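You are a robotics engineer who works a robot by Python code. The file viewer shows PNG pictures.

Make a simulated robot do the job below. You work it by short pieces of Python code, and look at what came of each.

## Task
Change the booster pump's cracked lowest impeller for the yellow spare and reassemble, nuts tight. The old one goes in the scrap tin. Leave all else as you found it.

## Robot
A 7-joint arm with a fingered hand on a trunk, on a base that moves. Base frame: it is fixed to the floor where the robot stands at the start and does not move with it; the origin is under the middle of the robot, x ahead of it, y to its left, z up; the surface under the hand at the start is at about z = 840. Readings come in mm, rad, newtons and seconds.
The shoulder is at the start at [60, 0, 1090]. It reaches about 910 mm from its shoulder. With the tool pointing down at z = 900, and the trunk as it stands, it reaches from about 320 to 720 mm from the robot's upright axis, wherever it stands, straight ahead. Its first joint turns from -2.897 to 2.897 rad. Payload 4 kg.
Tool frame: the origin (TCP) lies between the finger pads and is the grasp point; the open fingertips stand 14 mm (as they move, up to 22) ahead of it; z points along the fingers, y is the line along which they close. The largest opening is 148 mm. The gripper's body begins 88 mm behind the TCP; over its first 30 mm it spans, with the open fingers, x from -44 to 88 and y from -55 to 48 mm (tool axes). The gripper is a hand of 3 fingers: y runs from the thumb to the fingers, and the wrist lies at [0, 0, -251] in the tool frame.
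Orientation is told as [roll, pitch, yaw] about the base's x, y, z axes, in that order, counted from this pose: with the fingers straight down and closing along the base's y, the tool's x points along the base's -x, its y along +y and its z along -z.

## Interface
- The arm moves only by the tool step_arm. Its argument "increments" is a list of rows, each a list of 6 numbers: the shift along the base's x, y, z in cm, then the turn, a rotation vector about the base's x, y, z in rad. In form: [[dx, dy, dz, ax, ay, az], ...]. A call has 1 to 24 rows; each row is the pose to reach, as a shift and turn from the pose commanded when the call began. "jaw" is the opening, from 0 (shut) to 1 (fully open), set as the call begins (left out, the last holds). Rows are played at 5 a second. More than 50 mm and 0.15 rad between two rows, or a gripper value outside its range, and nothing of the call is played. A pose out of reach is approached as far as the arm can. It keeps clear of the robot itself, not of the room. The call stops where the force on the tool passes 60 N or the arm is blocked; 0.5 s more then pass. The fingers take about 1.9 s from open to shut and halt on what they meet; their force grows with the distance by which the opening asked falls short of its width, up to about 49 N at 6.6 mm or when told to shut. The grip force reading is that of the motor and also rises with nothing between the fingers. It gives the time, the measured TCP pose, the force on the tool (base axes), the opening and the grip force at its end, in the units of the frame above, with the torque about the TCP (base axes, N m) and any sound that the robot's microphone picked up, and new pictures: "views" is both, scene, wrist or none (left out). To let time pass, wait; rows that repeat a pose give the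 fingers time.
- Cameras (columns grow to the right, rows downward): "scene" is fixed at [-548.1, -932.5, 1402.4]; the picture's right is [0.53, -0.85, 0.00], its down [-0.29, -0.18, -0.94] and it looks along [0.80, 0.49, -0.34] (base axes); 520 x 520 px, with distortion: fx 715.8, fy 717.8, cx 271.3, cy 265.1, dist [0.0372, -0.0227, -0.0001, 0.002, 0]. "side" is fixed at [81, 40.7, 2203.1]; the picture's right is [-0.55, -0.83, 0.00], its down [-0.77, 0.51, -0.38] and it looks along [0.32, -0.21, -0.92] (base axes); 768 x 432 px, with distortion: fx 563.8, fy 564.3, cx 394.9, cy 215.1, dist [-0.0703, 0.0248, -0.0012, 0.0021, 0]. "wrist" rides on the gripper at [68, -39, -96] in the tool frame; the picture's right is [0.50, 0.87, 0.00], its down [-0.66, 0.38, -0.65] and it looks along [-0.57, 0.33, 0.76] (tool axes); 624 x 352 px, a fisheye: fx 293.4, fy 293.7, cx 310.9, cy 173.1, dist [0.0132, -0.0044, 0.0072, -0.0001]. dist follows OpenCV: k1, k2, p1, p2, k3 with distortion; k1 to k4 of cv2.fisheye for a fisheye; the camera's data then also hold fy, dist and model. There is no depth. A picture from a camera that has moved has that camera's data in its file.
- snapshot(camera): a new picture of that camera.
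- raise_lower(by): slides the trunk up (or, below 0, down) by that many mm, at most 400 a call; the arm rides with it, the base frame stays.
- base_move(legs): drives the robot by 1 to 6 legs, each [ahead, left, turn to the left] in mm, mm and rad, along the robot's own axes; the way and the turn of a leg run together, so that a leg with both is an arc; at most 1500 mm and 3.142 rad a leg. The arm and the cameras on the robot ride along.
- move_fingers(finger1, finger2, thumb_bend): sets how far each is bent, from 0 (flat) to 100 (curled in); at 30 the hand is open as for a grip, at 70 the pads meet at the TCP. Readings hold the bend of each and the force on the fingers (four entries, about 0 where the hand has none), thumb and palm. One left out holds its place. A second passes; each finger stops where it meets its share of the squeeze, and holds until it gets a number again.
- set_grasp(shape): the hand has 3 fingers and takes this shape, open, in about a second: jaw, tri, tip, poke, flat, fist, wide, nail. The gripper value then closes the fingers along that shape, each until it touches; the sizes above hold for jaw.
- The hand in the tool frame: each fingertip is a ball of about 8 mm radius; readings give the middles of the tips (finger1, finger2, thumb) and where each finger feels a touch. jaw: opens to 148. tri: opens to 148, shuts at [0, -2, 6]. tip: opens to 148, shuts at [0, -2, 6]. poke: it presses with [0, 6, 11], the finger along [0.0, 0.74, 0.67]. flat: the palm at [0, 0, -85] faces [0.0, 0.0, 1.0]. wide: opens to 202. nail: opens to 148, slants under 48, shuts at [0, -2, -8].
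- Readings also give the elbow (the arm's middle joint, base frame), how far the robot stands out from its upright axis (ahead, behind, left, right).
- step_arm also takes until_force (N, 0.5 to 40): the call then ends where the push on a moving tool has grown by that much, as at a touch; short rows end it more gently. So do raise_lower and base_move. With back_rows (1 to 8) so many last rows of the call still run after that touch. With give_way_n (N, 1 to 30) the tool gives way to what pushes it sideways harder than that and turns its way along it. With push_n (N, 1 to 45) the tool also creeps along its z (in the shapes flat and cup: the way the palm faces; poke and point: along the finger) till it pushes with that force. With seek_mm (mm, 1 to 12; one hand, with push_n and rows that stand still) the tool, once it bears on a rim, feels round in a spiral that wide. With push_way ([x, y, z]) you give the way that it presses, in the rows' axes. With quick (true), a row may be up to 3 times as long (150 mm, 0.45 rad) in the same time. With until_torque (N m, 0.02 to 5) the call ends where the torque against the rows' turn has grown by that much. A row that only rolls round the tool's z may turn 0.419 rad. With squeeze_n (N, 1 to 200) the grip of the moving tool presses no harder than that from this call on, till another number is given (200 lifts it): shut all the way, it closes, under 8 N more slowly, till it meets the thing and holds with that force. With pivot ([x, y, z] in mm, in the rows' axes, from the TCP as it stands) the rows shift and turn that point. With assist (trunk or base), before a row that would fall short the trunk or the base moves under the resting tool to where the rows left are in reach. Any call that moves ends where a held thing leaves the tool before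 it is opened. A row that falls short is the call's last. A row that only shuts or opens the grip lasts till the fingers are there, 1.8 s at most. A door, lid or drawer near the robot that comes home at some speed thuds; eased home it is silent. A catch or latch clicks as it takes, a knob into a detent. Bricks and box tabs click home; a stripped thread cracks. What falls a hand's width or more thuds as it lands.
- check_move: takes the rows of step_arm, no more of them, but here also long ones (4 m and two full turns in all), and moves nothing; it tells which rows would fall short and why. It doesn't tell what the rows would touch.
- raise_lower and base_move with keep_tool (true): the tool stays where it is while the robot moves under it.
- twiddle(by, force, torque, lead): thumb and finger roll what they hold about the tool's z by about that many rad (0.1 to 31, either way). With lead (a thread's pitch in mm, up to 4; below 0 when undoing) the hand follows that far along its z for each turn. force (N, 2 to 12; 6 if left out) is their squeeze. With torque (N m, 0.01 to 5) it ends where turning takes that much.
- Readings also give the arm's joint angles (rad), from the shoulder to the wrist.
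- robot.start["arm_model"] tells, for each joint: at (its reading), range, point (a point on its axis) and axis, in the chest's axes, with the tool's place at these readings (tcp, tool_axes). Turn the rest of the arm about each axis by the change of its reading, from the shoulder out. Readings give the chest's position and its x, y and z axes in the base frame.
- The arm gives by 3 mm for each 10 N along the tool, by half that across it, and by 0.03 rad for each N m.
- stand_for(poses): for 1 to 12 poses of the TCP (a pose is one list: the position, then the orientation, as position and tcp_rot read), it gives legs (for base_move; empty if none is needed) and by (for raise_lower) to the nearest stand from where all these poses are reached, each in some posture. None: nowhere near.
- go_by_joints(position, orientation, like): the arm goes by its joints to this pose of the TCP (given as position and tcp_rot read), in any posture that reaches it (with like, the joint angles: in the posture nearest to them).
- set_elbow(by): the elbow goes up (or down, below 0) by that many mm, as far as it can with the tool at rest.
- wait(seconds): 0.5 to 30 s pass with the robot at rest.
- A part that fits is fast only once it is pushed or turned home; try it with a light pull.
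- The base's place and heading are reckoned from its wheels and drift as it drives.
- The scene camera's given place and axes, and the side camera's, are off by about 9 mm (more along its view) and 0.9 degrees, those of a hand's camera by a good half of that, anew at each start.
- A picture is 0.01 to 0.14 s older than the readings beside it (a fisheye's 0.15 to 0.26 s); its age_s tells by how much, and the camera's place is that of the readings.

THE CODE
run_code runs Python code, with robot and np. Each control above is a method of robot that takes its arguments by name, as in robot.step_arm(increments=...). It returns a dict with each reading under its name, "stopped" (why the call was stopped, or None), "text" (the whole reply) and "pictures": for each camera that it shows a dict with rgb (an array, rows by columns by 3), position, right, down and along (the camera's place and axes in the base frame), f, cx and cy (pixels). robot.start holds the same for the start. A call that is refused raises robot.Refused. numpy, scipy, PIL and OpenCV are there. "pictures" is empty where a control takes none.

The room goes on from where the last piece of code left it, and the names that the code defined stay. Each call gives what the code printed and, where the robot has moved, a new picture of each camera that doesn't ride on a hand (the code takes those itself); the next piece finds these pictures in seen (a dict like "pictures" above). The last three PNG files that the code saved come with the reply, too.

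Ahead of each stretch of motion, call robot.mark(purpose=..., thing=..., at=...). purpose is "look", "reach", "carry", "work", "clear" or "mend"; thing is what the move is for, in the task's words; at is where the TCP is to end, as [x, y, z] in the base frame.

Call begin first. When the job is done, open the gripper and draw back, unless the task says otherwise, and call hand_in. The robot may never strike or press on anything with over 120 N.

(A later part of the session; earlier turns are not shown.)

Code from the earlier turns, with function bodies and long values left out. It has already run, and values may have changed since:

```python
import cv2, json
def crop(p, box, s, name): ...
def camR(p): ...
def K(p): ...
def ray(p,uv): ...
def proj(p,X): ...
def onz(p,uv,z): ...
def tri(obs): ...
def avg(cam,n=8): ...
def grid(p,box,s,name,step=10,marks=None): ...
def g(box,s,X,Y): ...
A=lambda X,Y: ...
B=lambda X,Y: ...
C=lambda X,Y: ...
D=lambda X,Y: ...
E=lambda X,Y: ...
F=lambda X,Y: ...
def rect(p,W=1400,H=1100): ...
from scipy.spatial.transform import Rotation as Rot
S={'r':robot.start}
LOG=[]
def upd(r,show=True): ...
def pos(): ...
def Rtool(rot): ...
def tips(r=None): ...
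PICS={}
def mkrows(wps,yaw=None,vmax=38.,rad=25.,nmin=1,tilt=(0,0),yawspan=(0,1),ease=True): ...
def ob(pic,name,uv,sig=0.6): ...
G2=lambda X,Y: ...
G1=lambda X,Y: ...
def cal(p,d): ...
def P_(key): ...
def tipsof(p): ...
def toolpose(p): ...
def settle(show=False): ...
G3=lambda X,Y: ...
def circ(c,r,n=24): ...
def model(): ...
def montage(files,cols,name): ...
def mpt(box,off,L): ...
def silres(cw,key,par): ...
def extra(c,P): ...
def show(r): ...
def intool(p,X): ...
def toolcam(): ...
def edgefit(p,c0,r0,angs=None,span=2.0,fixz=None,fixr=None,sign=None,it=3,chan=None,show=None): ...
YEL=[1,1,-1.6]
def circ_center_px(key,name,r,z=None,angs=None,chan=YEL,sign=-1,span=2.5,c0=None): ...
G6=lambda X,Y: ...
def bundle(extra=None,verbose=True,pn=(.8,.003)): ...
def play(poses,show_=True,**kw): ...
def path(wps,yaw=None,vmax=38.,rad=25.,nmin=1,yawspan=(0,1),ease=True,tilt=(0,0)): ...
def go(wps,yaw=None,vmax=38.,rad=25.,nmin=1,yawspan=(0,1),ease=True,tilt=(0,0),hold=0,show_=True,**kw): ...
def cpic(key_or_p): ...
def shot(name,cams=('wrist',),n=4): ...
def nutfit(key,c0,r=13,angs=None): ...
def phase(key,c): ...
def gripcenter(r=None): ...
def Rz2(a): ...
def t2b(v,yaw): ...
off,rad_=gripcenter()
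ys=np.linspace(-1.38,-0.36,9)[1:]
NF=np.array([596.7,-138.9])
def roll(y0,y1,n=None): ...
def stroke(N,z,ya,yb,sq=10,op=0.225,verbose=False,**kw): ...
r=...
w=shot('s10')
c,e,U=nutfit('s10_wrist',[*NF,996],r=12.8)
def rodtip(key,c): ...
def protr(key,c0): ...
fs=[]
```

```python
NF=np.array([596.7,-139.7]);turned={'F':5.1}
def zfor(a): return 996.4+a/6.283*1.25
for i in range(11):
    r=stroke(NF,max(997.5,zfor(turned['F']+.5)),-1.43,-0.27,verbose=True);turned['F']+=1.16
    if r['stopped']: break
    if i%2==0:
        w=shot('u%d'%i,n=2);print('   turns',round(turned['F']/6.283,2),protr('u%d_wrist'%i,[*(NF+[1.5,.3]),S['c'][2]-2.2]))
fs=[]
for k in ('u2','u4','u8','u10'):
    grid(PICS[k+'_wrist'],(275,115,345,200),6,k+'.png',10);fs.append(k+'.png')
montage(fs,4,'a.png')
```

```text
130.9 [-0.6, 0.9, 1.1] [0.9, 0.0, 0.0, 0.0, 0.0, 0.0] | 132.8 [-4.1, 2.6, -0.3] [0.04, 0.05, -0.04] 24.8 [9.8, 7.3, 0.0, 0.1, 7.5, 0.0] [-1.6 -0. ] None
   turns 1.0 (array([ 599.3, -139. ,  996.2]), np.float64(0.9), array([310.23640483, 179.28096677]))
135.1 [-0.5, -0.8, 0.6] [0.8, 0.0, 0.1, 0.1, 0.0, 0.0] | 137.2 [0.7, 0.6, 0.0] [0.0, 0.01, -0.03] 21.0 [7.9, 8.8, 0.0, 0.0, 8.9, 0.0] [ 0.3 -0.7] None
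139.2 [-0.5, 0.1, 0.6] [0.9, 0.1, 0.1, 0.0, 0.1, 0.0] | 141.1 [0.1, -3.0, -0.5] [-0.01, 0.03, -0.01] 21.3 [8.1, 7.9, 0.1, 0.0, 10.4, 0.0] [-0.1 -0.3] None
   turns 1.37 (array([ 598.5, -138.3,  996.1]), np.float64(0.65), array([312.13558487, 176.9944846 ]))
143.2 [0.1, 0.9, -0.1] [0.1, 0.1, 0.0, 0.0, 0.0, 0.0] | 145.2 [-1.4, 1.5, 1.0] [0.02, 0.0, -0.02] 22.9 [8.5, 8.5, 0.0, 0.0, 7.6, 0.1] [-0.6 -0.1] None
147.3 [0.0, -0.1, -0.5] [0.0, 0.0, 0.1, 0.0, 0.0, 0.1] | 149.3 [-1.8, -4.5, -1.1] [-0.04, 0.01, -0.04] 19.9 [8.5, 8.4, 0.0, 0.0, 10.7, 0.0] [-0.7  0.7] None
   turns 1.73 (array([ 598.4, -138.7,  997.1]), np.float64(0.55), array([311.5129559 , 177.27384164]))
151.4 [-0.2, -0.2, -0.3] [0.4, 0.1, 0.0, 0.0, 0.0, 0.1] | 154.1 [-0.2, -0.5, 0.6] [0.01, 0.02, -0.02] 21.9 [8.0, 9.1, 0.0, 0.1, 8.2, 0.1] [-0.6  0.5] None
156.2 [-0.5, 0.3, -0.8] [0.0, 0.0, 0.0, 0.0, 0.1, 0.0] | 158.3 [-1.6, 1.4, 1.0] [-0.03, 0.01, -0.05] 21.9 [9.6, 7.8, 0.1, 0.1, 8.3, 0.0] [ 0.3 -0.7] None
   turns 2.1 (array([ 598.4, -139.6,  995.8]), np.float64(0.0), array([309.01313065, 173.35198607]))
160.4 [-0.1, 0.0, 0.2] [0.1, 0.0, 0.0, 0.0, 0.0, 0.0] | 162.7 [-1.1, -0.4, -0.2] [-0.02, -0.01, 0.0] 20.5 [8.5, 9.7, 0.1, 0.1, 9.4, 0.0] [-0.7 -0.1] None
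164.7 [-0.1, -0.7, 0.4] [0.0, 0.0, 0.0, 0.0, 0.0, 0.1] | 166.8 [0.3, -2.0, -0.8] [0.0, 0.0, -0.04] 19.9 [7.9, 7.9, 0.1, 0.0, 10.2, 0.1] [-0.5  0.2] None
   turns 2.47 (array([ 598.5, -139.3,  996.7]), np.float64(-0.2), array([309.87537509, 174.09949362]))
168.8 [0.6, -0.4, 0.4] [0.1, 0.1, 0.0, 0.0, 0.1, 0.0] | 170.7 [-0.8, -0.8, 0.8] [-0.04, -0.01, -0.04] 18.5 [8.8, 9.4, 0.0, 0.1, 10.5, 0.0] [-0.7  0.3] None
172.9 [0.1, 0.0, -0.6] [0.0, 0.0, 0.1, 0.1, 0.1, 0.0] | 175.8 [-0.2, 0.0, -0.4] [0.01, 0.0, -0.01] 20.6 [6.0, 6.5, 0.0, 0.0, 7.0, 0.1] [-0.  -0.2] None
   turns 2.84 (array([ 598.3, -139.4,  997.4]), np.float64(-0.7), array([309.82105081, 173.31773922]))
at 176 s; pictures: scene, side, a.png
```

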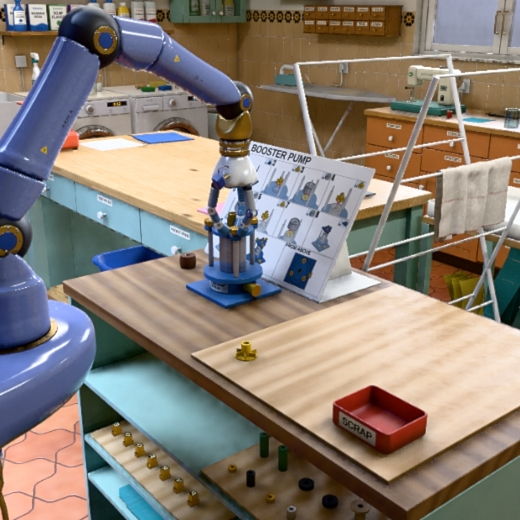

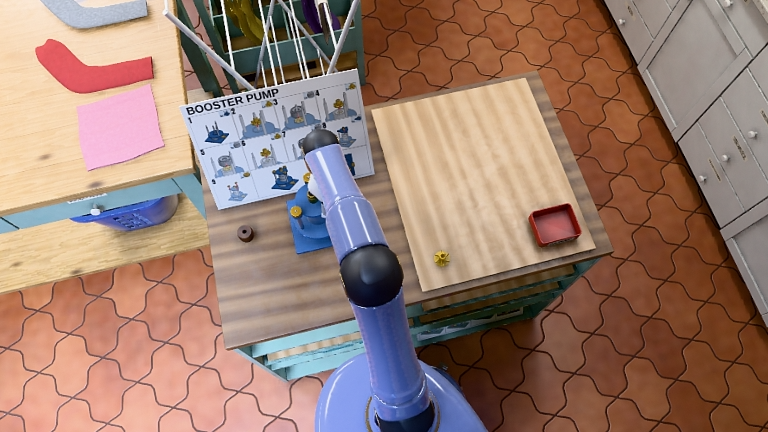

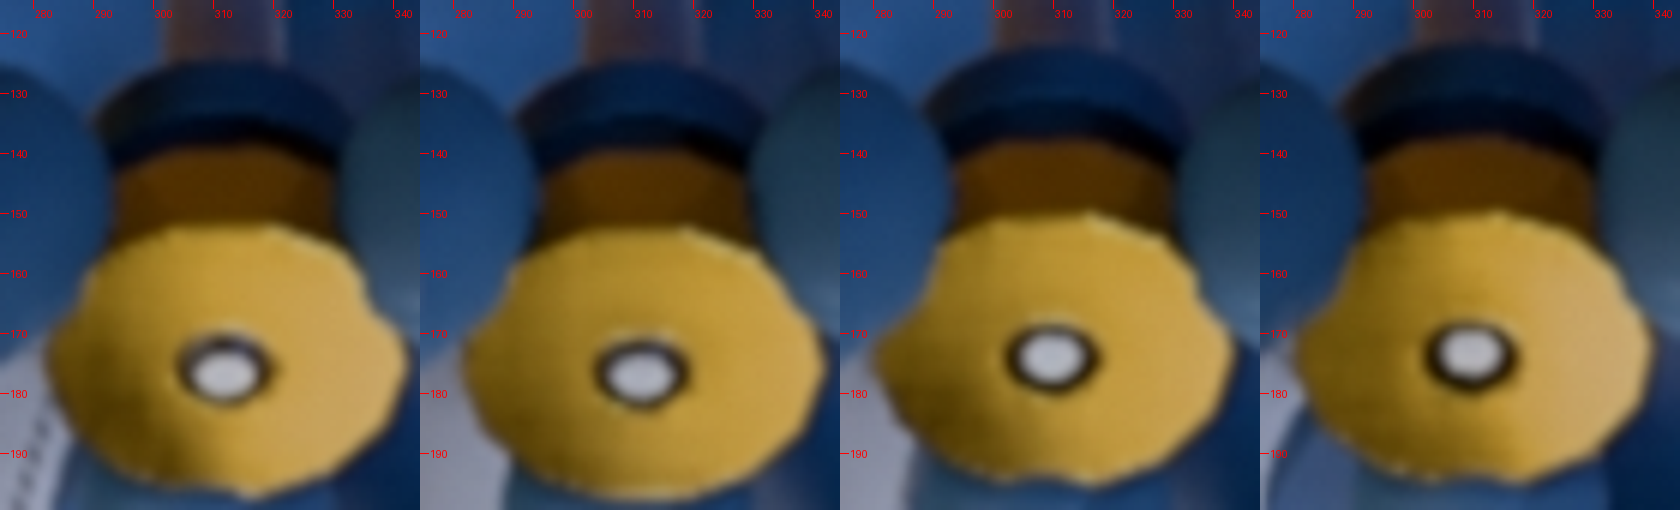

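```python
def stroke(N,z,ya,yb,sq=10,op=0.225,verbose=False,lift=0,**kw):
    y=S['crot'][2]
    r1=play([(*N,z,y)]+[(*N,z,a) for a in roll(y,ya)],False,jaw=op)
    if r1['stopped']: print('back',r1['stopped'],r1['force']);return r1
    r=play([(*N,z,ya)]*2+[(*N,z,a) for a in roll(ya,yb)]+([(*N,z+lift,yb)] if lift else []),False,jaw=0,squeeze_n=sq,**kw)
    if verbose: print(r1['force'],'|',r['t'],r['force'],r['moment'],r['grip_width'],np.round(gripcenter(r)[0],1),r['stopped'])
    return r
NF=np.array([597.0,-139.7]);z=S['c'][2]
for i in range(8):
    lift=0.72 if i%4==3 else 0
    r=stroke(NF,z,-1.43,-0.27,verbose=True,lift=lift);turned['F']+=1.16;z+=lift
    if r['stopped']: break
    if i%4>=2:
        w=shot('u%d'%i,n=3);print('   turns',round(turned['F']/6.283,2),round(z,1),protr('u%d_wrist'%i,[*(NF+[1.5,.3]),S['c'][2]-2.2]))
fs=[]
for k in ('u2','u3','u6','u7'):
    grid(PICS[k+'_wrist'],(275,115,345,200),6,k+'.png',10);fs.append(k+'.png')
montage(fs,4,'a.png')
```

```text
[-0.5, 0.9, 0.2] | 180.4 [1.1, 0.2, -1.7] [0.01, -0.02, -0.03] 21.5 [0.8 0.5] None
[0.0, 0.9, -1.2] | 185.2 [0.5, 0.5, -0.1] [-0.02, -0.03, -0.04] 22.2 [-0.7  0.5] None
[-0.4, 0.4, -0.7] | 189.3 [-1.7, -0.1, -0.4] [0.02, 0.03, -0.04] 19.6 [ 0.2 -0.4] None
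   turns 3.4 999.8 (array([ 597.8, -139.4,  999.2]), np.float64(-1.25), array([310.6957737 , 173.70655188]))
[0.4, 0.1, -0.5] | 193.7 [2.5, -1.7, 0.6] [-0.03, -0.02, -0.01] 19.9 [-0.  -0.7] None
   turns 3.58 1000.5 (array([ 598.2, -138.9,  999.1]), np.float64(-1.35), array([311.25189962, 173.35358818]))
[0.2, -0.2, -0.6] | 197.6 [1.0, 0.7, 0.2] [-0.01, -0.03, -0.01] 19.7 [-0.   0.2] None
[0.3, -0.1, -1.0] | 201.8 [2.4, -2.5, -0.1] [-0.07, 0.05, -0.05] 18.9 [0.5 0.3] None
[-0.1, -0.5, 0.5] | 205.8 [-1.4, -1.1, -0.6] [0.03, 0.02, 0.0] 20.2 [0.6 0.6] None
   turns 4.13 1000.5 (array([ 598.2, -138.9, 1000. ]), np.float64(1.05), array([317.92804978, 178.41418593]))
[-0.8, -0.1, 0.0] | 210.2 [0.7, -0.1, -0.1] [0.01, 0.02, 0.01] 19.1 [0.2 0.4] None
   turns 4.32 1001.3 (array([ 597.6, -138.4, 1000.2]), np.float64(-2.2), array([313.16751243, 171.92538318]))
at 210 s; pictures: scene, side, a.png
```

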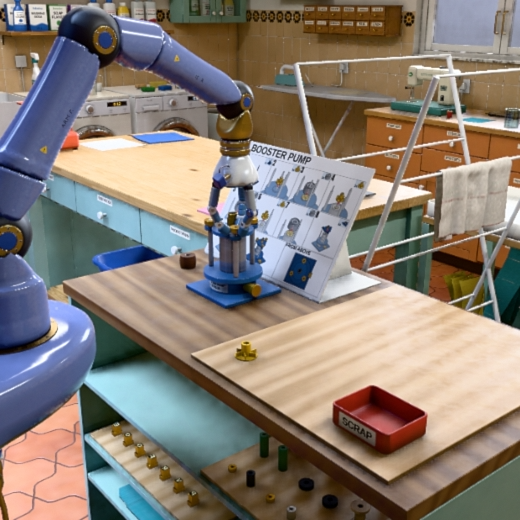

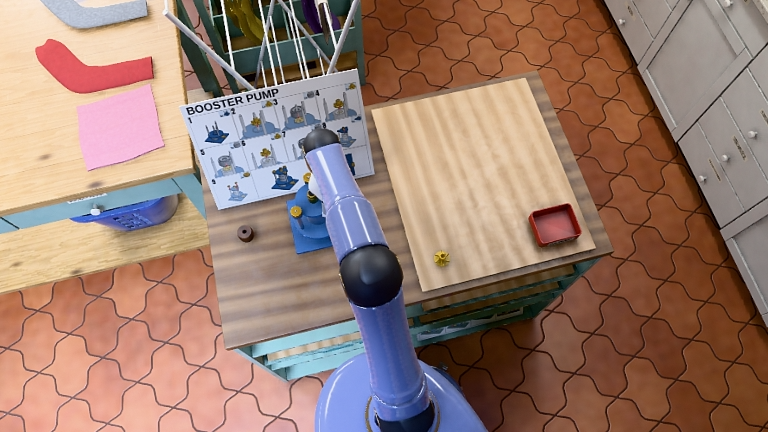

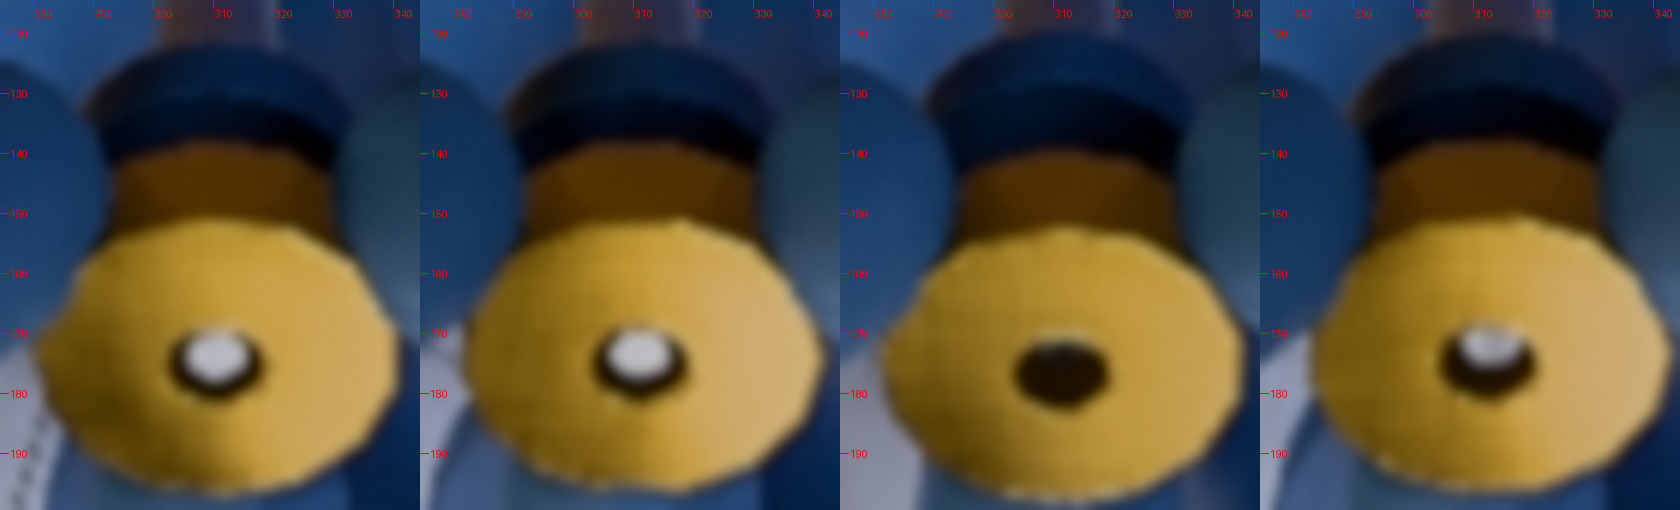

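```python
from scipy.ndimage import map_coordinates
def rise(key,c0):
    """height of the nut's top over the lower edge of the lug, from the profile facing the camera"""
    c,e,U=nutfit(key,c0,r=12.8);p=cpic(key)
    u=(p['position']-c)[:2];u/=np.linalg.norm(u);a0=np.arctan2(u[1],u[0])
    hs=np.arange(-34,-14,.1);img=cv2.GaussianBlur(p['rgb'].astype(np.float32),(0,0),.6);prof=0
    for da in np.radians(np.arange(-16,17,4)):
        X=c+np.c_[11.5*np.cos(a0+da)+0*hs,11.5*np.sin(a0+da)+0*hs,hs];uv=proj(p,X)
        prof=prof+map_coordinates(img[...,0],[uv[:,1],uv[:,0]],order=1)
    gr=-np.gradient(prof);j=gr.argmax();wg=np.maximum(0,gr-.5*gr[j])*(abs(hs-hs[j])<2)
    return np.round(c,1),round(float(-(hs*wg).sum()/wg.sum()),2)
for k,zz in (('s5',995),('s8',995),('s9',995),('s10',995),('u8',996.5),('u10',997.4),('u2',999),('u3',999),('u6',1000),('u7',1000)): print(k,rise(k+'_wrist',[598,-139.3,zz]))
z=S['c'][2]
for i in range(4):
    lift=0.74 if i%4==3 else 0
    r=stroke(NF,z,-1.43,-0.27,verbose=True,lift=lift);turned['F']+=1.16;z+=lift
    if r['stopped']: break
    w=shot('v%d'%i,n=3);print('   turns',round(turned['F']/6.283,2),round(z,1),rise('v%d_wrist'%i,[*(NF+[1.2,.5]),S['c'][2]-1]))
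fs=[]
for k in ('v0','v1','v2','v3'):
    grid(PICS[k+'_wrist'],(275,110,345,205),6,k+'.png',10);fs.append(k+'.png')
montage(fs,4,'a.png')
```

```text
s5 (array([ 595.8, -140. ,  995.5]), 21.43)
s8 (array([ 596.7, -139.5,  994.8]), 21.91)
s9 (array([ 597.9, -138.5,  995.6]), 22.52)
s10 (array([ 599.2, -139.1,  995.2]), 23.22)
u8 (array([ 598.4, -139.3,  996.8]), 24.57)
u10 (array([ 598.3, -139.4,  997.5]), 24.95)
u2 (array([ 597.8, -139.4,  999.1]), 25.2)
u3 (array([ 598.2, -138.9,  999.1]), 25.58)
u6 (array([ 598.2, -138.9, 1000. ]), 28.18)
u7 (array([ 597.6, -138.4, 1000.2]), 26.52)
[0.0, -0.9, 0.1] | 214.3 [1.2, -1.1, 0.2] [-0.01, -0.01, -0.03] 20.0 [0.4 0.7] None
   turns 4.5 1001.3 (array([ 599.4, -138.8,  998.6]), 26.99)
[-1.0, 0.4, 1.1] | 218.5 [0.3, 0.0, 0.2] [0.0, -0.03, 0.01] 20.3 [0.1 0.5] None
   turns 4.69 1001.3 (array([ 598., -138., 1000.]), 27.07)
[-0.3, -0.2, 0.3] | 222.7 [0.9, 1.3, 0.6] [0.01, 0.01, 0.0] 21.0 [ 0.8 -0. ] None
   turns 4.87 1001.3 (array([ 598.4, -139. ,  999. ]), 25.93)
[0.7, 1.0, 0.2] | 226.8 [2.8, 1.1, 0.2] [0.01, -0.02, 0.02] 20.3 [0.5 0.1] None
   turns 5.06 1002.0 (array([ 597.8, -138.9, 1000.7]), 25.42)
at 227 s; pictures: scene, side, a.png
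```

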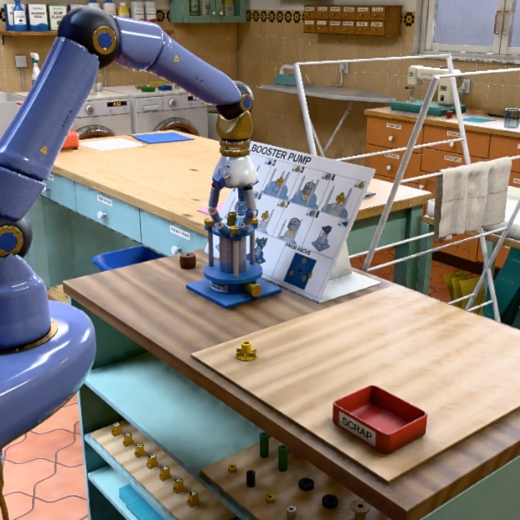

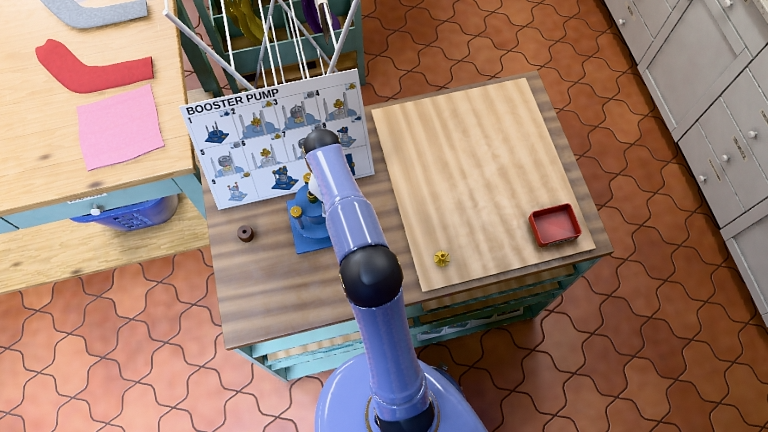

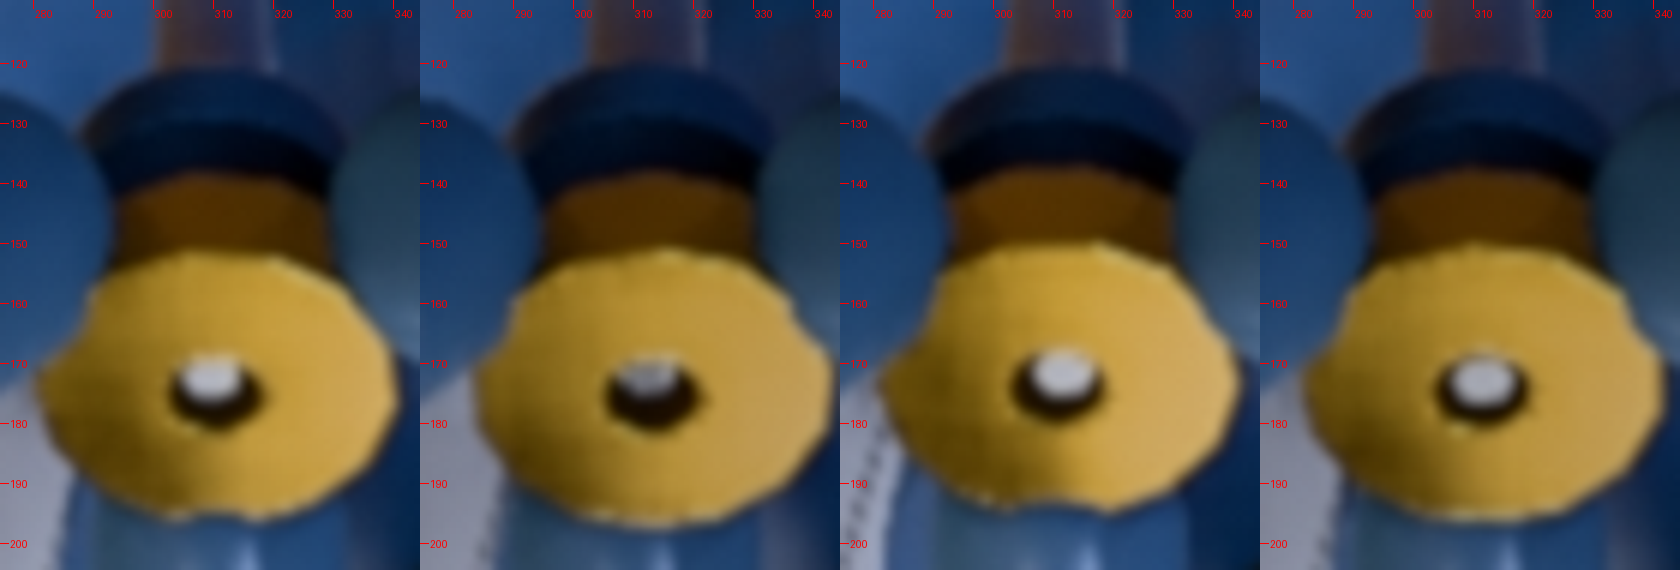

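```python
nb=np.array([0.942,-0.337]);tb=np.array([0.337,0.942])
def bench(n,t): return n*nb+t*tb
SPOT={'F':bench(560,-55),'L':bench(608,-55),'B':bench(656,-55)}
robot.mark(purpose='carry',thing='near nut',at=[*SPOT['F'],855])
r=play([(*NF,S['c'][2]+d,-0.27) for d in (3,7,11,15)],until_force=5);show(r)
w,a=shot('s11',('wrist','scene'))
grid(w,(230,70,400,240),5,'t1.png',10);grid(a,(205,195,265,255),14,'t2.png',10);montage(['t1.png','t2.png'],2,'a.png')
```

```text
t 228.1 pos [597.8, -140.7, 1016.9] rot [0.0, -0.006, -0.267] F [-0.1, 0.3, 0.2] M [0.02, 0.01, 0.0] w 20.2 gf 9.8 stop None
{'fingertips': [[16.5, 9.1, 6.1], [-14.7, 8.7, 5.0], [-0.5, -18.0, 6.1]], 'bend': [65.0, 65.0, 64.0], 'finger forces': [10.5, 8.9, 0.0, 0.0, 9.1, 0.0]}
['touch: [[11.2, 5.8, 5.8], [-10.5, 7.1, 7.0], [1.2, -13.5, 6.3]]', "joints allow a turn about the tool's z of: [5.236, -1.571]"]
at 228 s; pictures: scene, side, a.png
```

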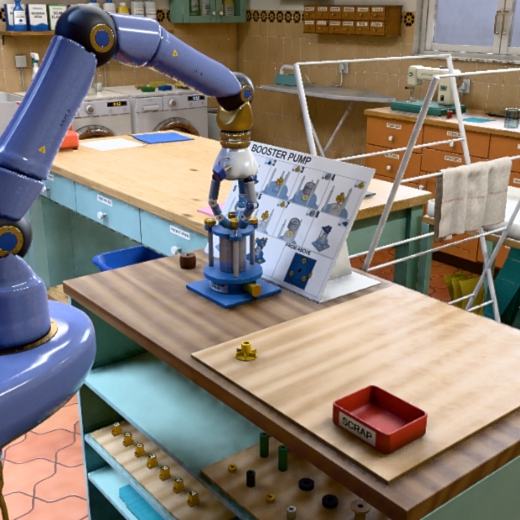

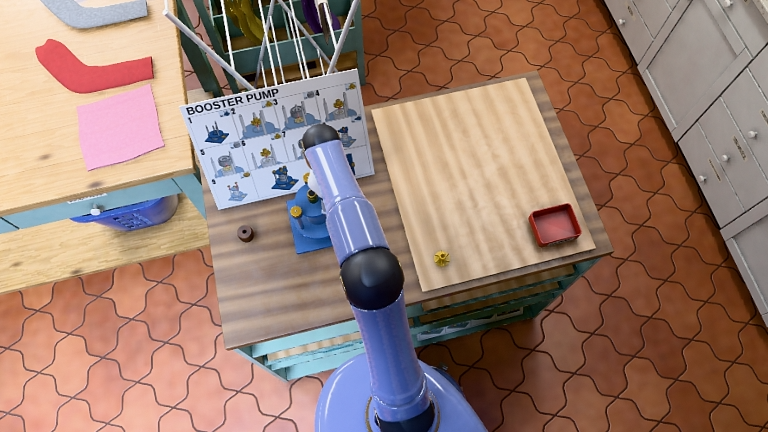

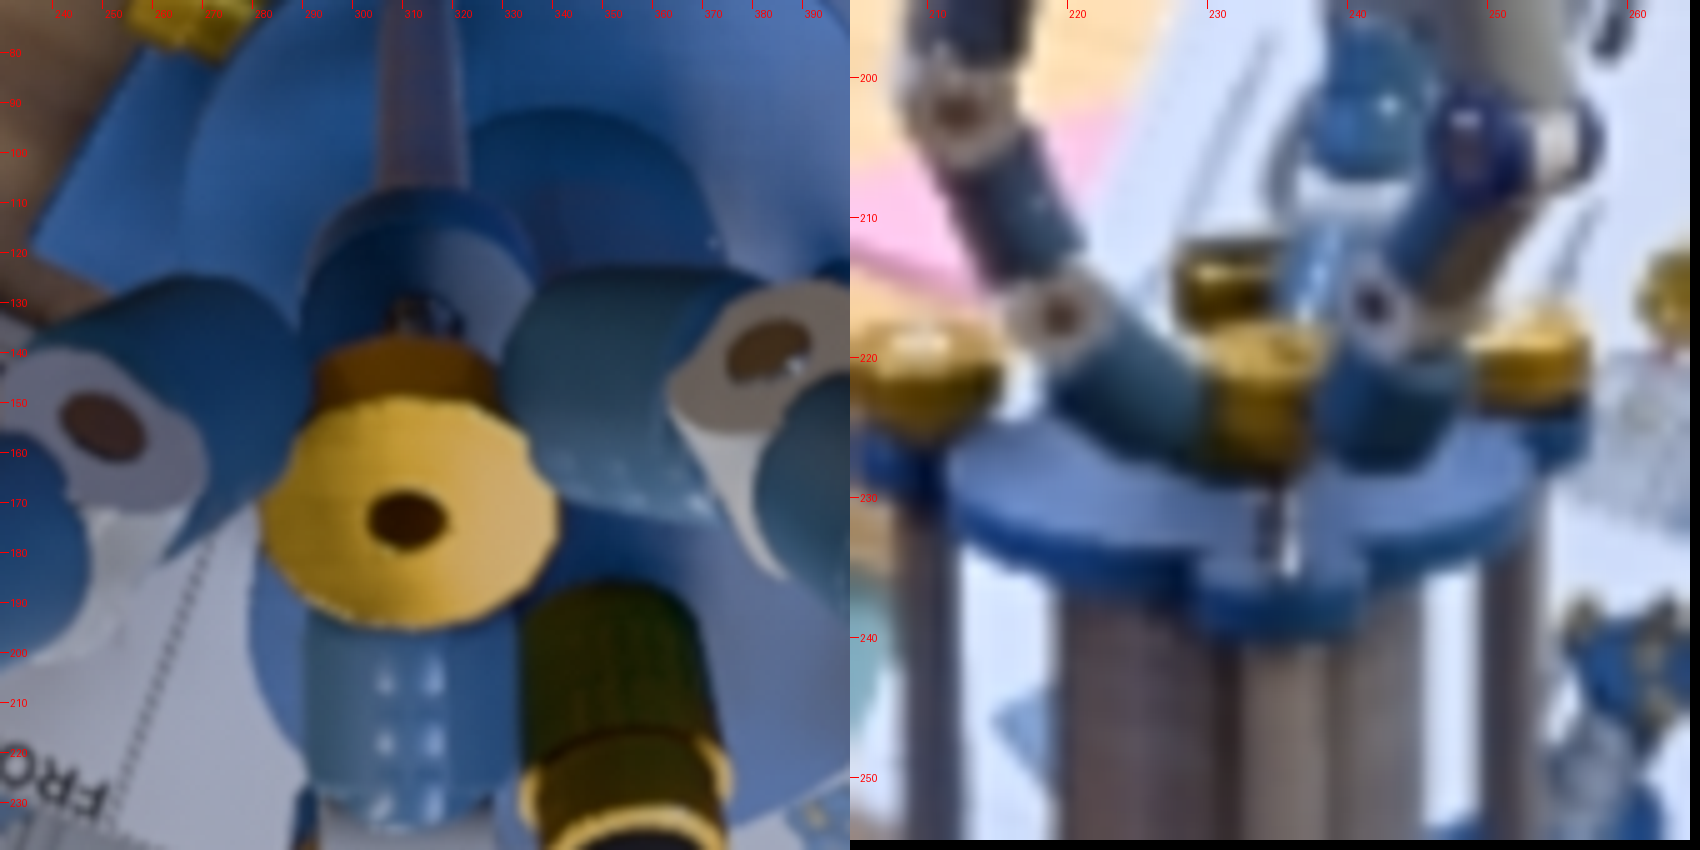

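```python
sp=SPOT['F']
r=go([[*NF,1030],[*(sp+(NF-sp)*.15),1010],[*sp,930],[*sp,872]],yaw=-0.85,rad=[10,50,30],yawspan=(.15,.9));
r=go([[*sp,850]],vmax=3,ease=False,until_force=2.5);show(r)
w,a=shot('s12',('wrist','scene'))
print(w['tcp'])
grid(w,(230,70,400,240),5,'t1.png',10);u=proj(P_('s12_scene'),S['c']).astype(int);grid(a,(u[0]-30,u[1]-30,u[0]+30,u[1]+30),14,'t2.png',10);montage(['t1.png','t2.png'],2,'a.png')
```

```text
t 230.2 pos [507.4, -241.8, 870.0] rot [-0.003, 0.004, -0.842] F [0.5, 0.1, -0.9] M [-0.04, -0.02, -0.02] w 20.5 gf 10.1 stop None
t 232.4 pos [509.5, -240.0, 855.2] rot [-0.001, 0.004, -0.84] F [0.7, -0.9, 1.4] M [-0.04, 0.02, 0.0] w 20.9 gf 10.5 stop stopped in row 8: the force on the tool changed by as much as was asked; the commanded pose now lies on the row's line, as far along as the tool got
{'fingertips': [[15.4, 8.6, 5.6], [-15.6, 9.9, 4.7], [-0.5, -18.0, 6.1]], 'bend': [65.0, 65.0, 64.0], 'finger forces': [10.6, 9.9, 0.1, 0.1, 9.1, 0.0]}
['touch: [[11.0, 6.2, 6.2], [-10.2, 7.3, 5.8], [1.5, -12.8, 6.7]]', "joints allow a turn about the tool's z of: [5.061, -2.618]", "stopped in row 8: the force on the tool changed by as much as was asked; the commanded pose now lies on the row's line, as far along as the tool got"]
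[ 508.53601525 -240.74552459  854.88976071]
at 232 s; pictures: scene, side, a.png
```

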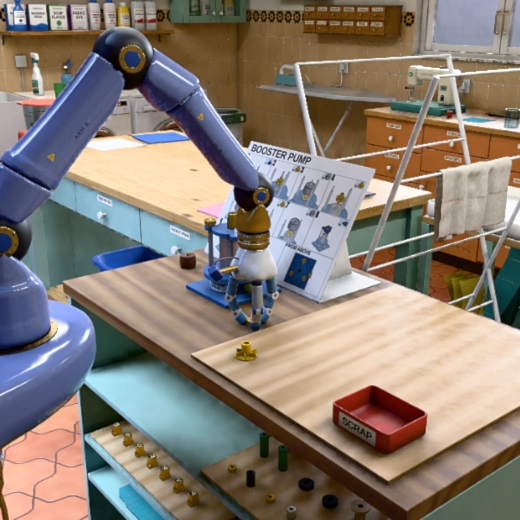

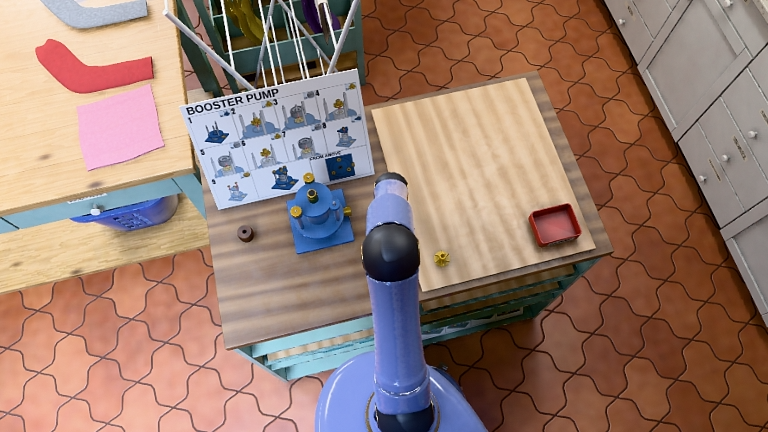

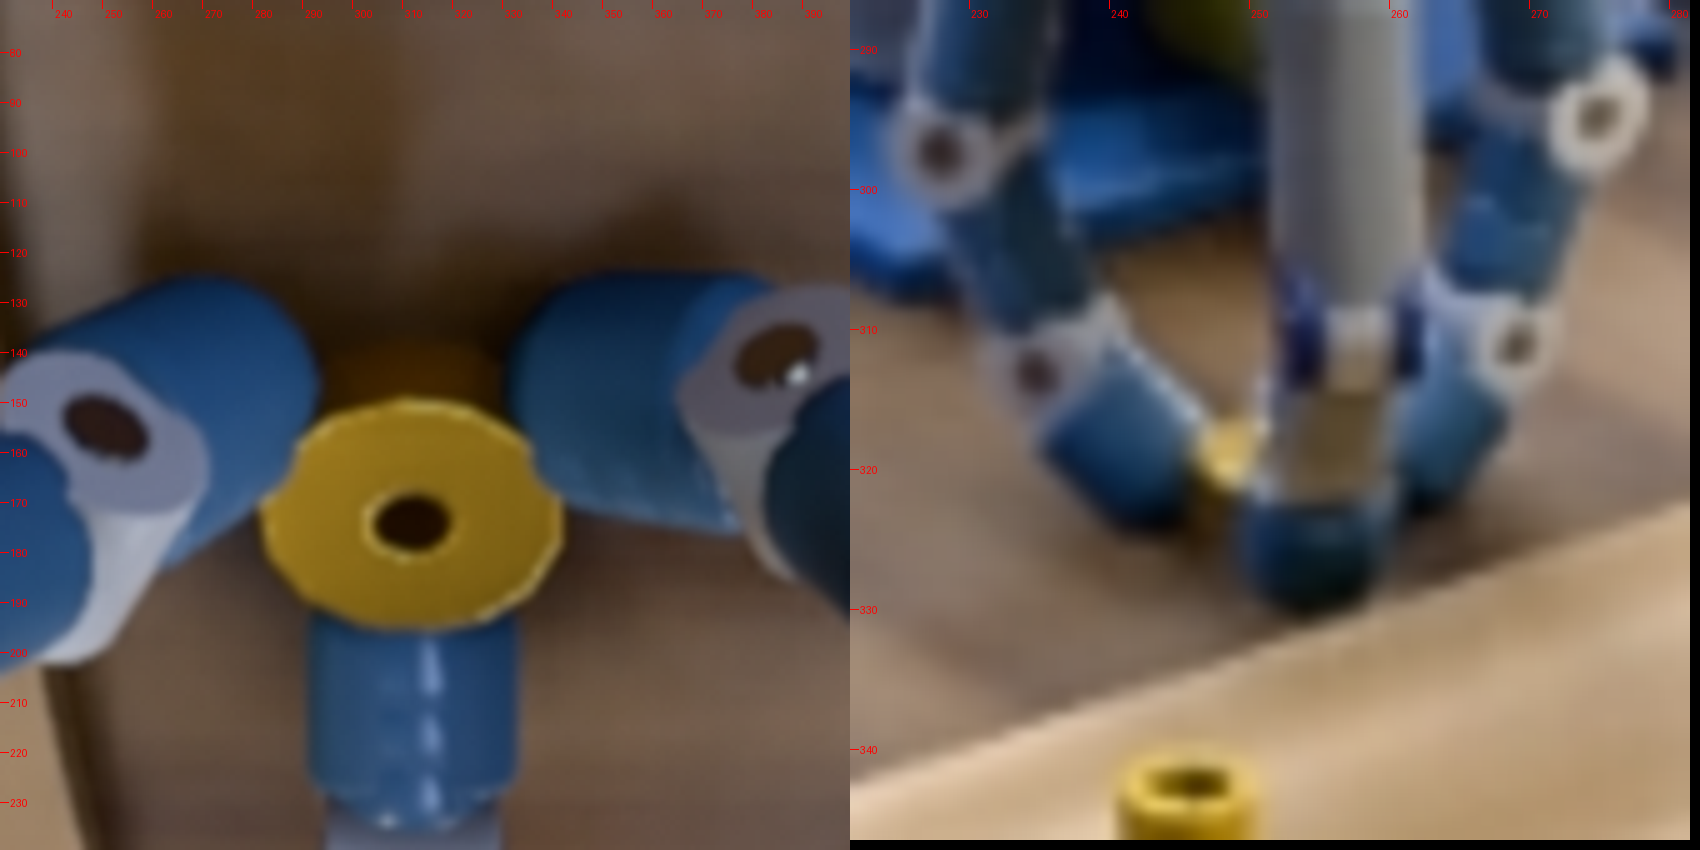

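```python
S['c']=np.array([*SPOT['F'],855.0]);S['crot']=np.array([0,0,-0.85]);PUT={'F':S['c'].copy()}
def play(poses,show_=True,**kw):
    c=S['c'].copy();e0=S['crot'].copy();Rc=Rot.from_euler('xyz',e0);rows=[];E=[]
    for q in poses:
        e=[q[4] if len(q)>4 else 0,q[5] if len(q)>4 else 0,q[3]];E.append(e)
        if abs(e[0])+abs(e[1])+abs(e0[0])+abs(e0[1])<1e-9: rv=[0,0,e[2]-e0[2]]
        else: rv=(Rot.from_euler('xyz',e)*Rc.inv()).as_rotvec()
        rows.append([*map(float,(np.array(q[:3])-c)/10),*map(float,rv)])
    r=robot.step_arm(increments=rows,**kw);upd(r,show_)
    LOG.append((poses,kw,r['position'],r['tcp_rot'],r['stopped']))
    m=np.array(r['position'],float);ym=r['tcp_rot'][2]
    if r['stopped'] is None:
        S['c']=np.array(poses[-1][:3],float);S['crot']=np.array(E[-1],float)
        if 'push_n' in kw: S['c'][2]=m[2]
        if 'seek_mm' in kw or 'give_way_n' in kw: S['c']=m
    else:
        Q=np.array([[*c,*e0]]+[[*q[:3],*e] for q,e in zip(poses,E)])
        T=np.vstack([np.linspace(Q[i],Q[i+1],40) for i in range(len(Q)-1)])
        d=np.linalg.norm(T[:,:3]-m,axis=1)**2+(200*((T[:,5]-ym+np.pi)%(2*np.pi)-np.pi))**2
        b=T[d.argmin()];S['c']=b[:3].copy();S['crot']=b[3:].copy()
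        if 'push_n' in kw: S['c'][2]=m[2]
        if "row's line" not in r['stopped']: print('STOP:',r['stopped'])
    return r
NL=np.array([626.4,-54.6]);NB=np.array([685.2,-122.7])
def leave(dz=12,op=0.225):
    c=S['c'];return [(*c,S['crot'][2])]
robot.mark(purpose='reach',thing='left nut',at=[*NL,997])
c=S['c'].copy()
q=path([[*c[:2],900],[530,-190,1020],[*NL,1052],[*NL,1014]],yaw=-1.43,rad=[25,70,25],yawspan=(.1,.8))
r=play([(*c,-0.85)]+q,jaw=0.225)
w,a=shot('s13',('wrist','scene'))
c,e,U=nutfit('s13_wrist',[*NL,995],r=12.8);print(np.round(c,1),e,np.round(w['tcp'],1))
p=cpic('s13_wrist');print(edgefit(p,c,12.8,fixz=996.0,chan=YEL,sign=-1)[:3])
grid(w,(230,70,400,240),5,'t1.png',10,marks=U);u=proj(P_('s13_scene'),PUT['F']).astype(int);grid(a,(u[0]-30,u[1]-30,u[0]+30,u[1]+30),14,'t2.png',10);montage(['t1.png','t2.png'],2,'a.png')
```

```text
t 236.3 pos [625.0, -52.8, 1013.4] rot [0.003, -0.001, -1.426] F [-0.2, -1.0, 0.3] M [-0.01, 0.02, -0.02] w 33.6 gf 0.0 stop None
[626.5 -56.  994.5] 0.21494898185863853 [ 625.8  -54.3 1013.6]
(array([625.86784337, -55.13768727, 996.        ]), np.float64(12.627213594001306), 0.20092878303805506)
at 236 s; pictures: scene, side, a.png
```

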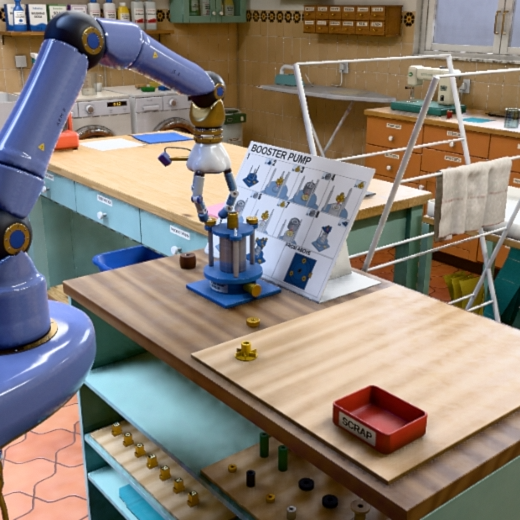

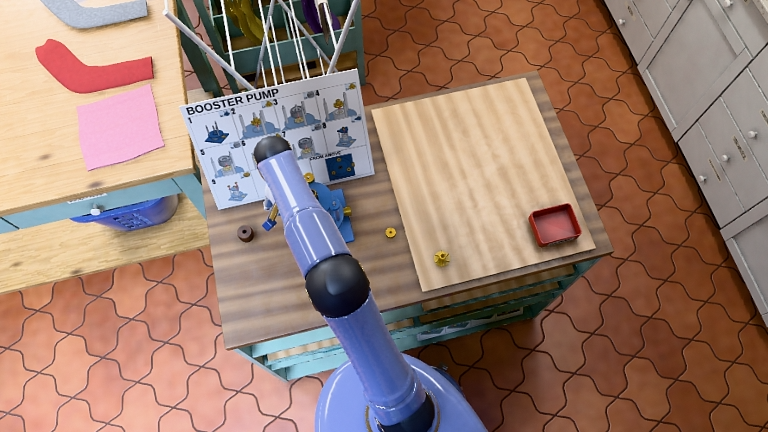

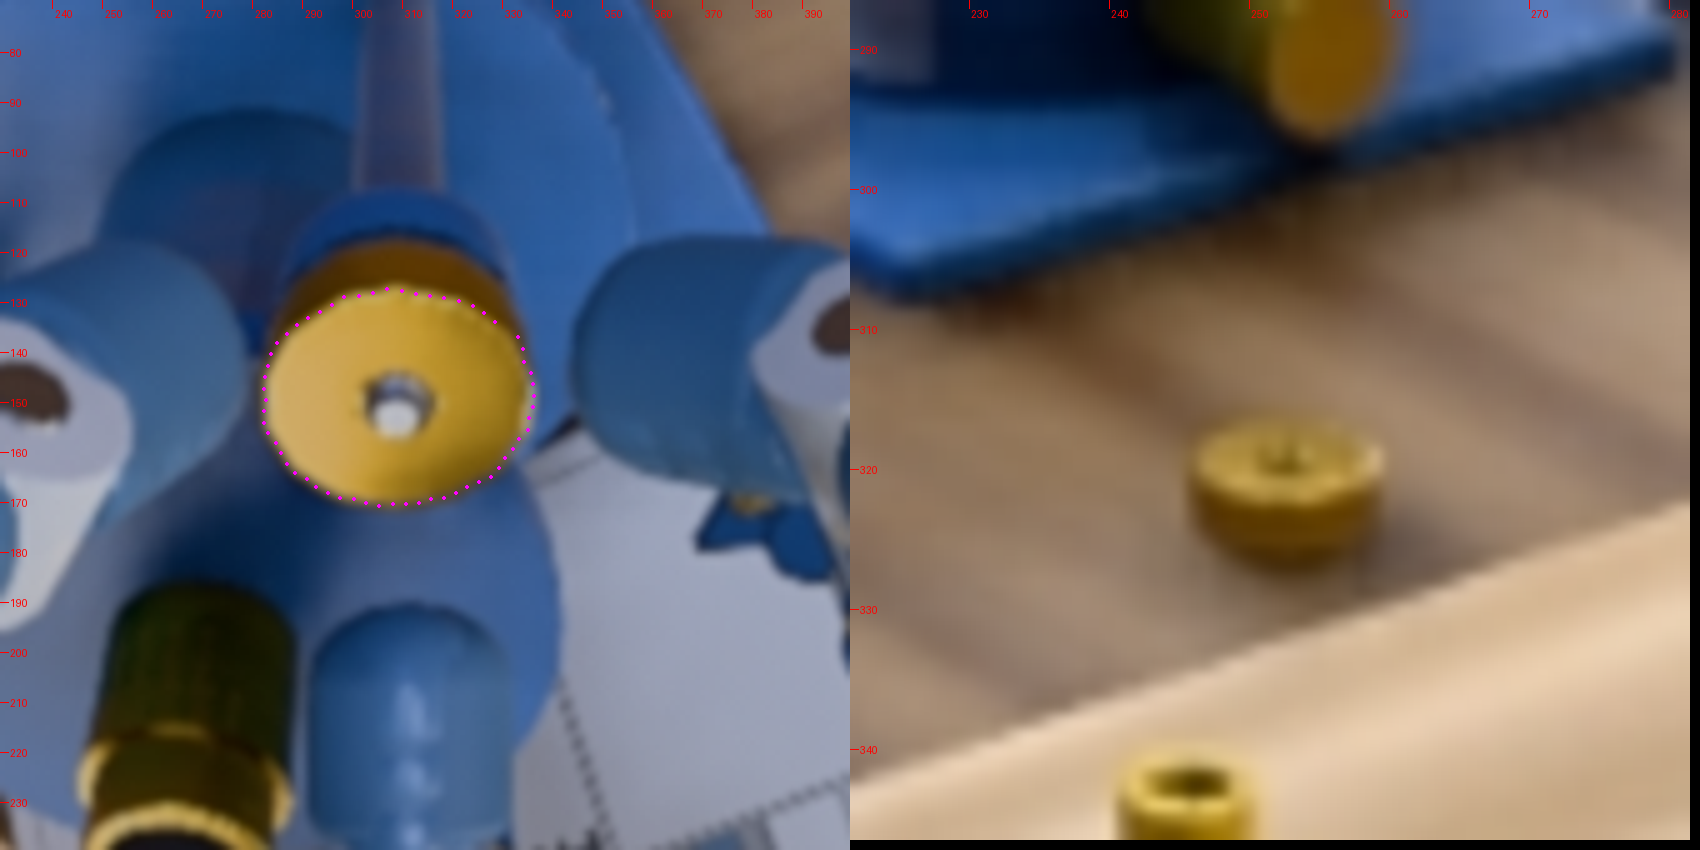

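```python
NL=np.array([626.0,-55.1])
r=go([[*NL,997.3]],yaw=-1.39,vmax=5,ease=False,until_force=4);show(r)
robot.mark(purpose='work',thing='left nut: unscrew',at=[*NL,1002])
z=S['c'][2]
r=play([(*NL,z,-1.39)]*5+[(*NL,z,-1.39+d) for d in (.05,.1,.15)],jaw=0,squeeze_n=30);show(r);print(gripcenter(r))
w=shot('s14');print(protr('s14_wrist',[*NL,995]))
grid(w,(230,90,400,240),5,'a.png',10)
```

```text
t 237.4 pos [626.7, -55.5, 998.8] rot [0.001, -0.001, -1.384] F [0.2, 0.1, 2.5] M [-0.06, -0.05, 0.04] w 33.3 gf 0.0 stop None
{'fingertips': [[21.1, 12.5, 6.2], [-20.9, 12.4, 6.4], [-0.5, -25.2, 6.2]], 'bend': [61.0, 61.0, 61.0], 'finger forces': [0.0, 2.9, 0.1, 0.0, 0.0, 0.1]}
['touch: [-, [-20.9, 10.4, 14.7], -]', "joints allow a turn about the tool's z of: [4.014, -3.491]"]
t 239.8 pos [625.0, -54.3, 997.6] rot [0.002, -0.001, -1.236] F [2.0, 1.9, -0.8] M [0.0, 0.0, -0.09] w 21.0 gf 29.6 stop None
{'fingertips': [[13.7, 10.7, 5.0], [-14.6, 8.0, 4.0], [-0.2, -16.6, 5.7]], 'bend': [66.0, 66.0, 65.0], 'finger forces': [25.3, 29.6, 0.1, 0.1, 30.3, 0.0]}
['touch: [[9.8, 8.3, 5.2], [-12.4, 6.4, 4.9], [0.7, -12.0, 5.3]]', "joints allow a turn about the tool's z of: [4.189, -3.316]"]
(array([0.41580279, 0.27510407]), np.float64(16.88633620882145))
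(array([626.7, -55.2, 996.7]), np.float64(2.4), array([311.9986948 , 179.19250685]))
at 240 s; pictures: scene, side, a.png
```

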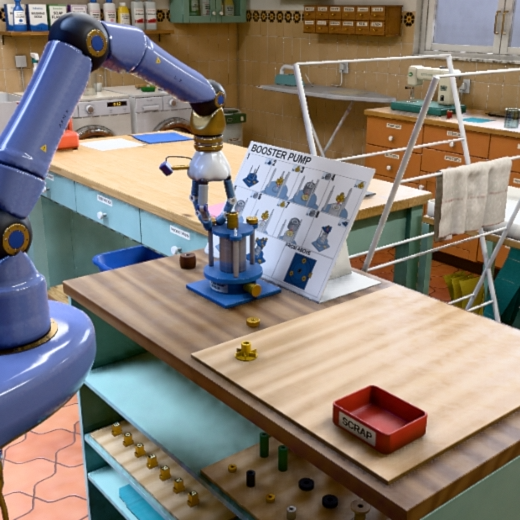

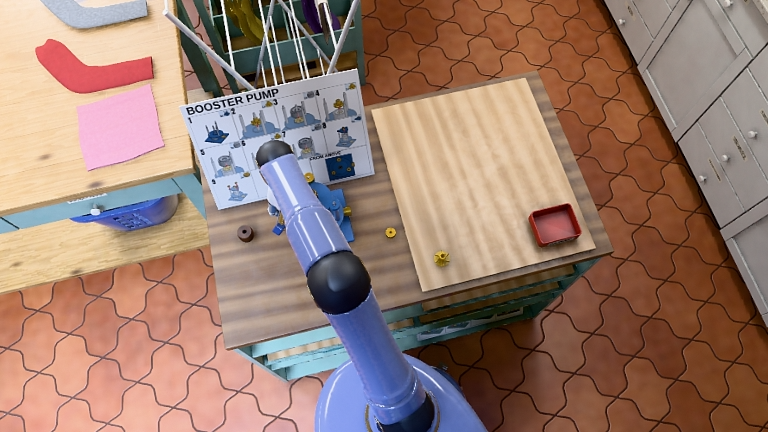

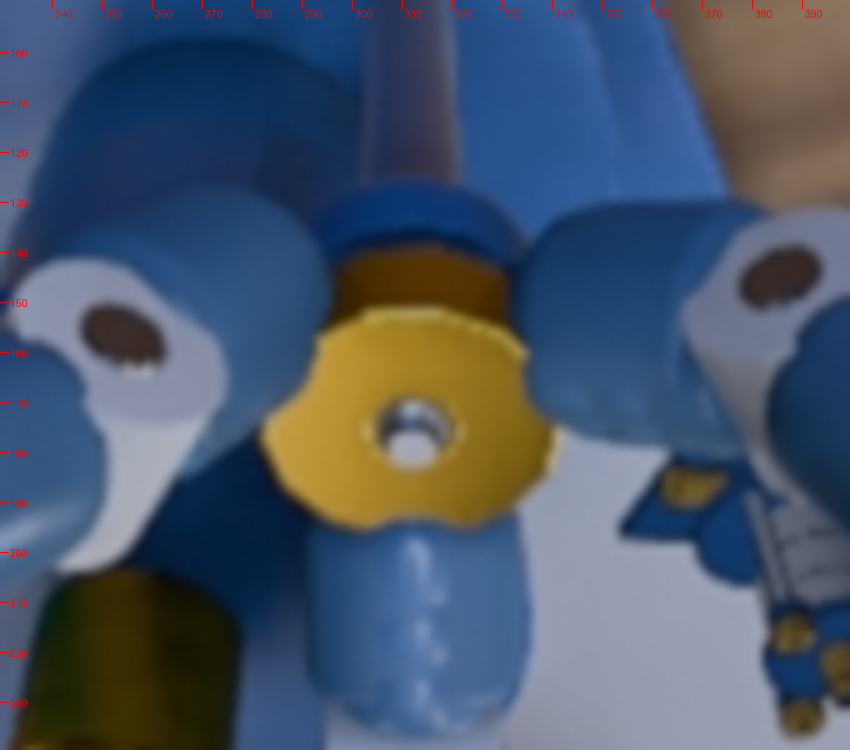

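```python
y=S['crot'][2]
r=play([(*NL,z+.6*min(1,(a-y)/.3),a) for a in np.linspace(y,-0.30,9)[1:]],until_torque=0.12);show(r)
w=shot('s15');print(protr('s15_wrist',[*NL,995]),S['c'],S['crot'])
```

```text
t 241.1 pos [625.4, -53.8, 996.2] rot [-0.006, 0.002, -0.865] F [1.2, 1.9, -0.2] M [-0.05, -0.02, -0.12] w 21.0 gf 30.6 stop stopped in row 5: the torque grew by the amount asked; the commanded pose is now the measured one
STOP: stopped in row 5: the torque grew by the amount asked; the commanded pose is now the measured one
{'fingertips': [[12.3, 9.3, 3.9], [-15.4, 8.2, 5.3], [0.0, -17.0, 5.5]], 'bend': [67.0, 65.0, 65.0], 'finger forces': [28.7, 27.8, 0.0, 0.0, 38.8, 0.0]}
['touch: [[9.6, 7.2, 4.4], [-13.6, 4.6, 5.2], [-0.8, -12.3, 5.9]]', "joints allow a turn about the tool's z of: [4.538, -2.967]", 'stopped in row 5: the torque grew by the amount asked; the commanded pose is now the measured one']
(array([627.4, -56.7, 996.7]), np.float64(2.45), array([308.63309846, 180.60486823])) [626.  -55.1 997.9] [ 0.          0.         -0.86641026]
at 241 s; pictures: scene, side
```

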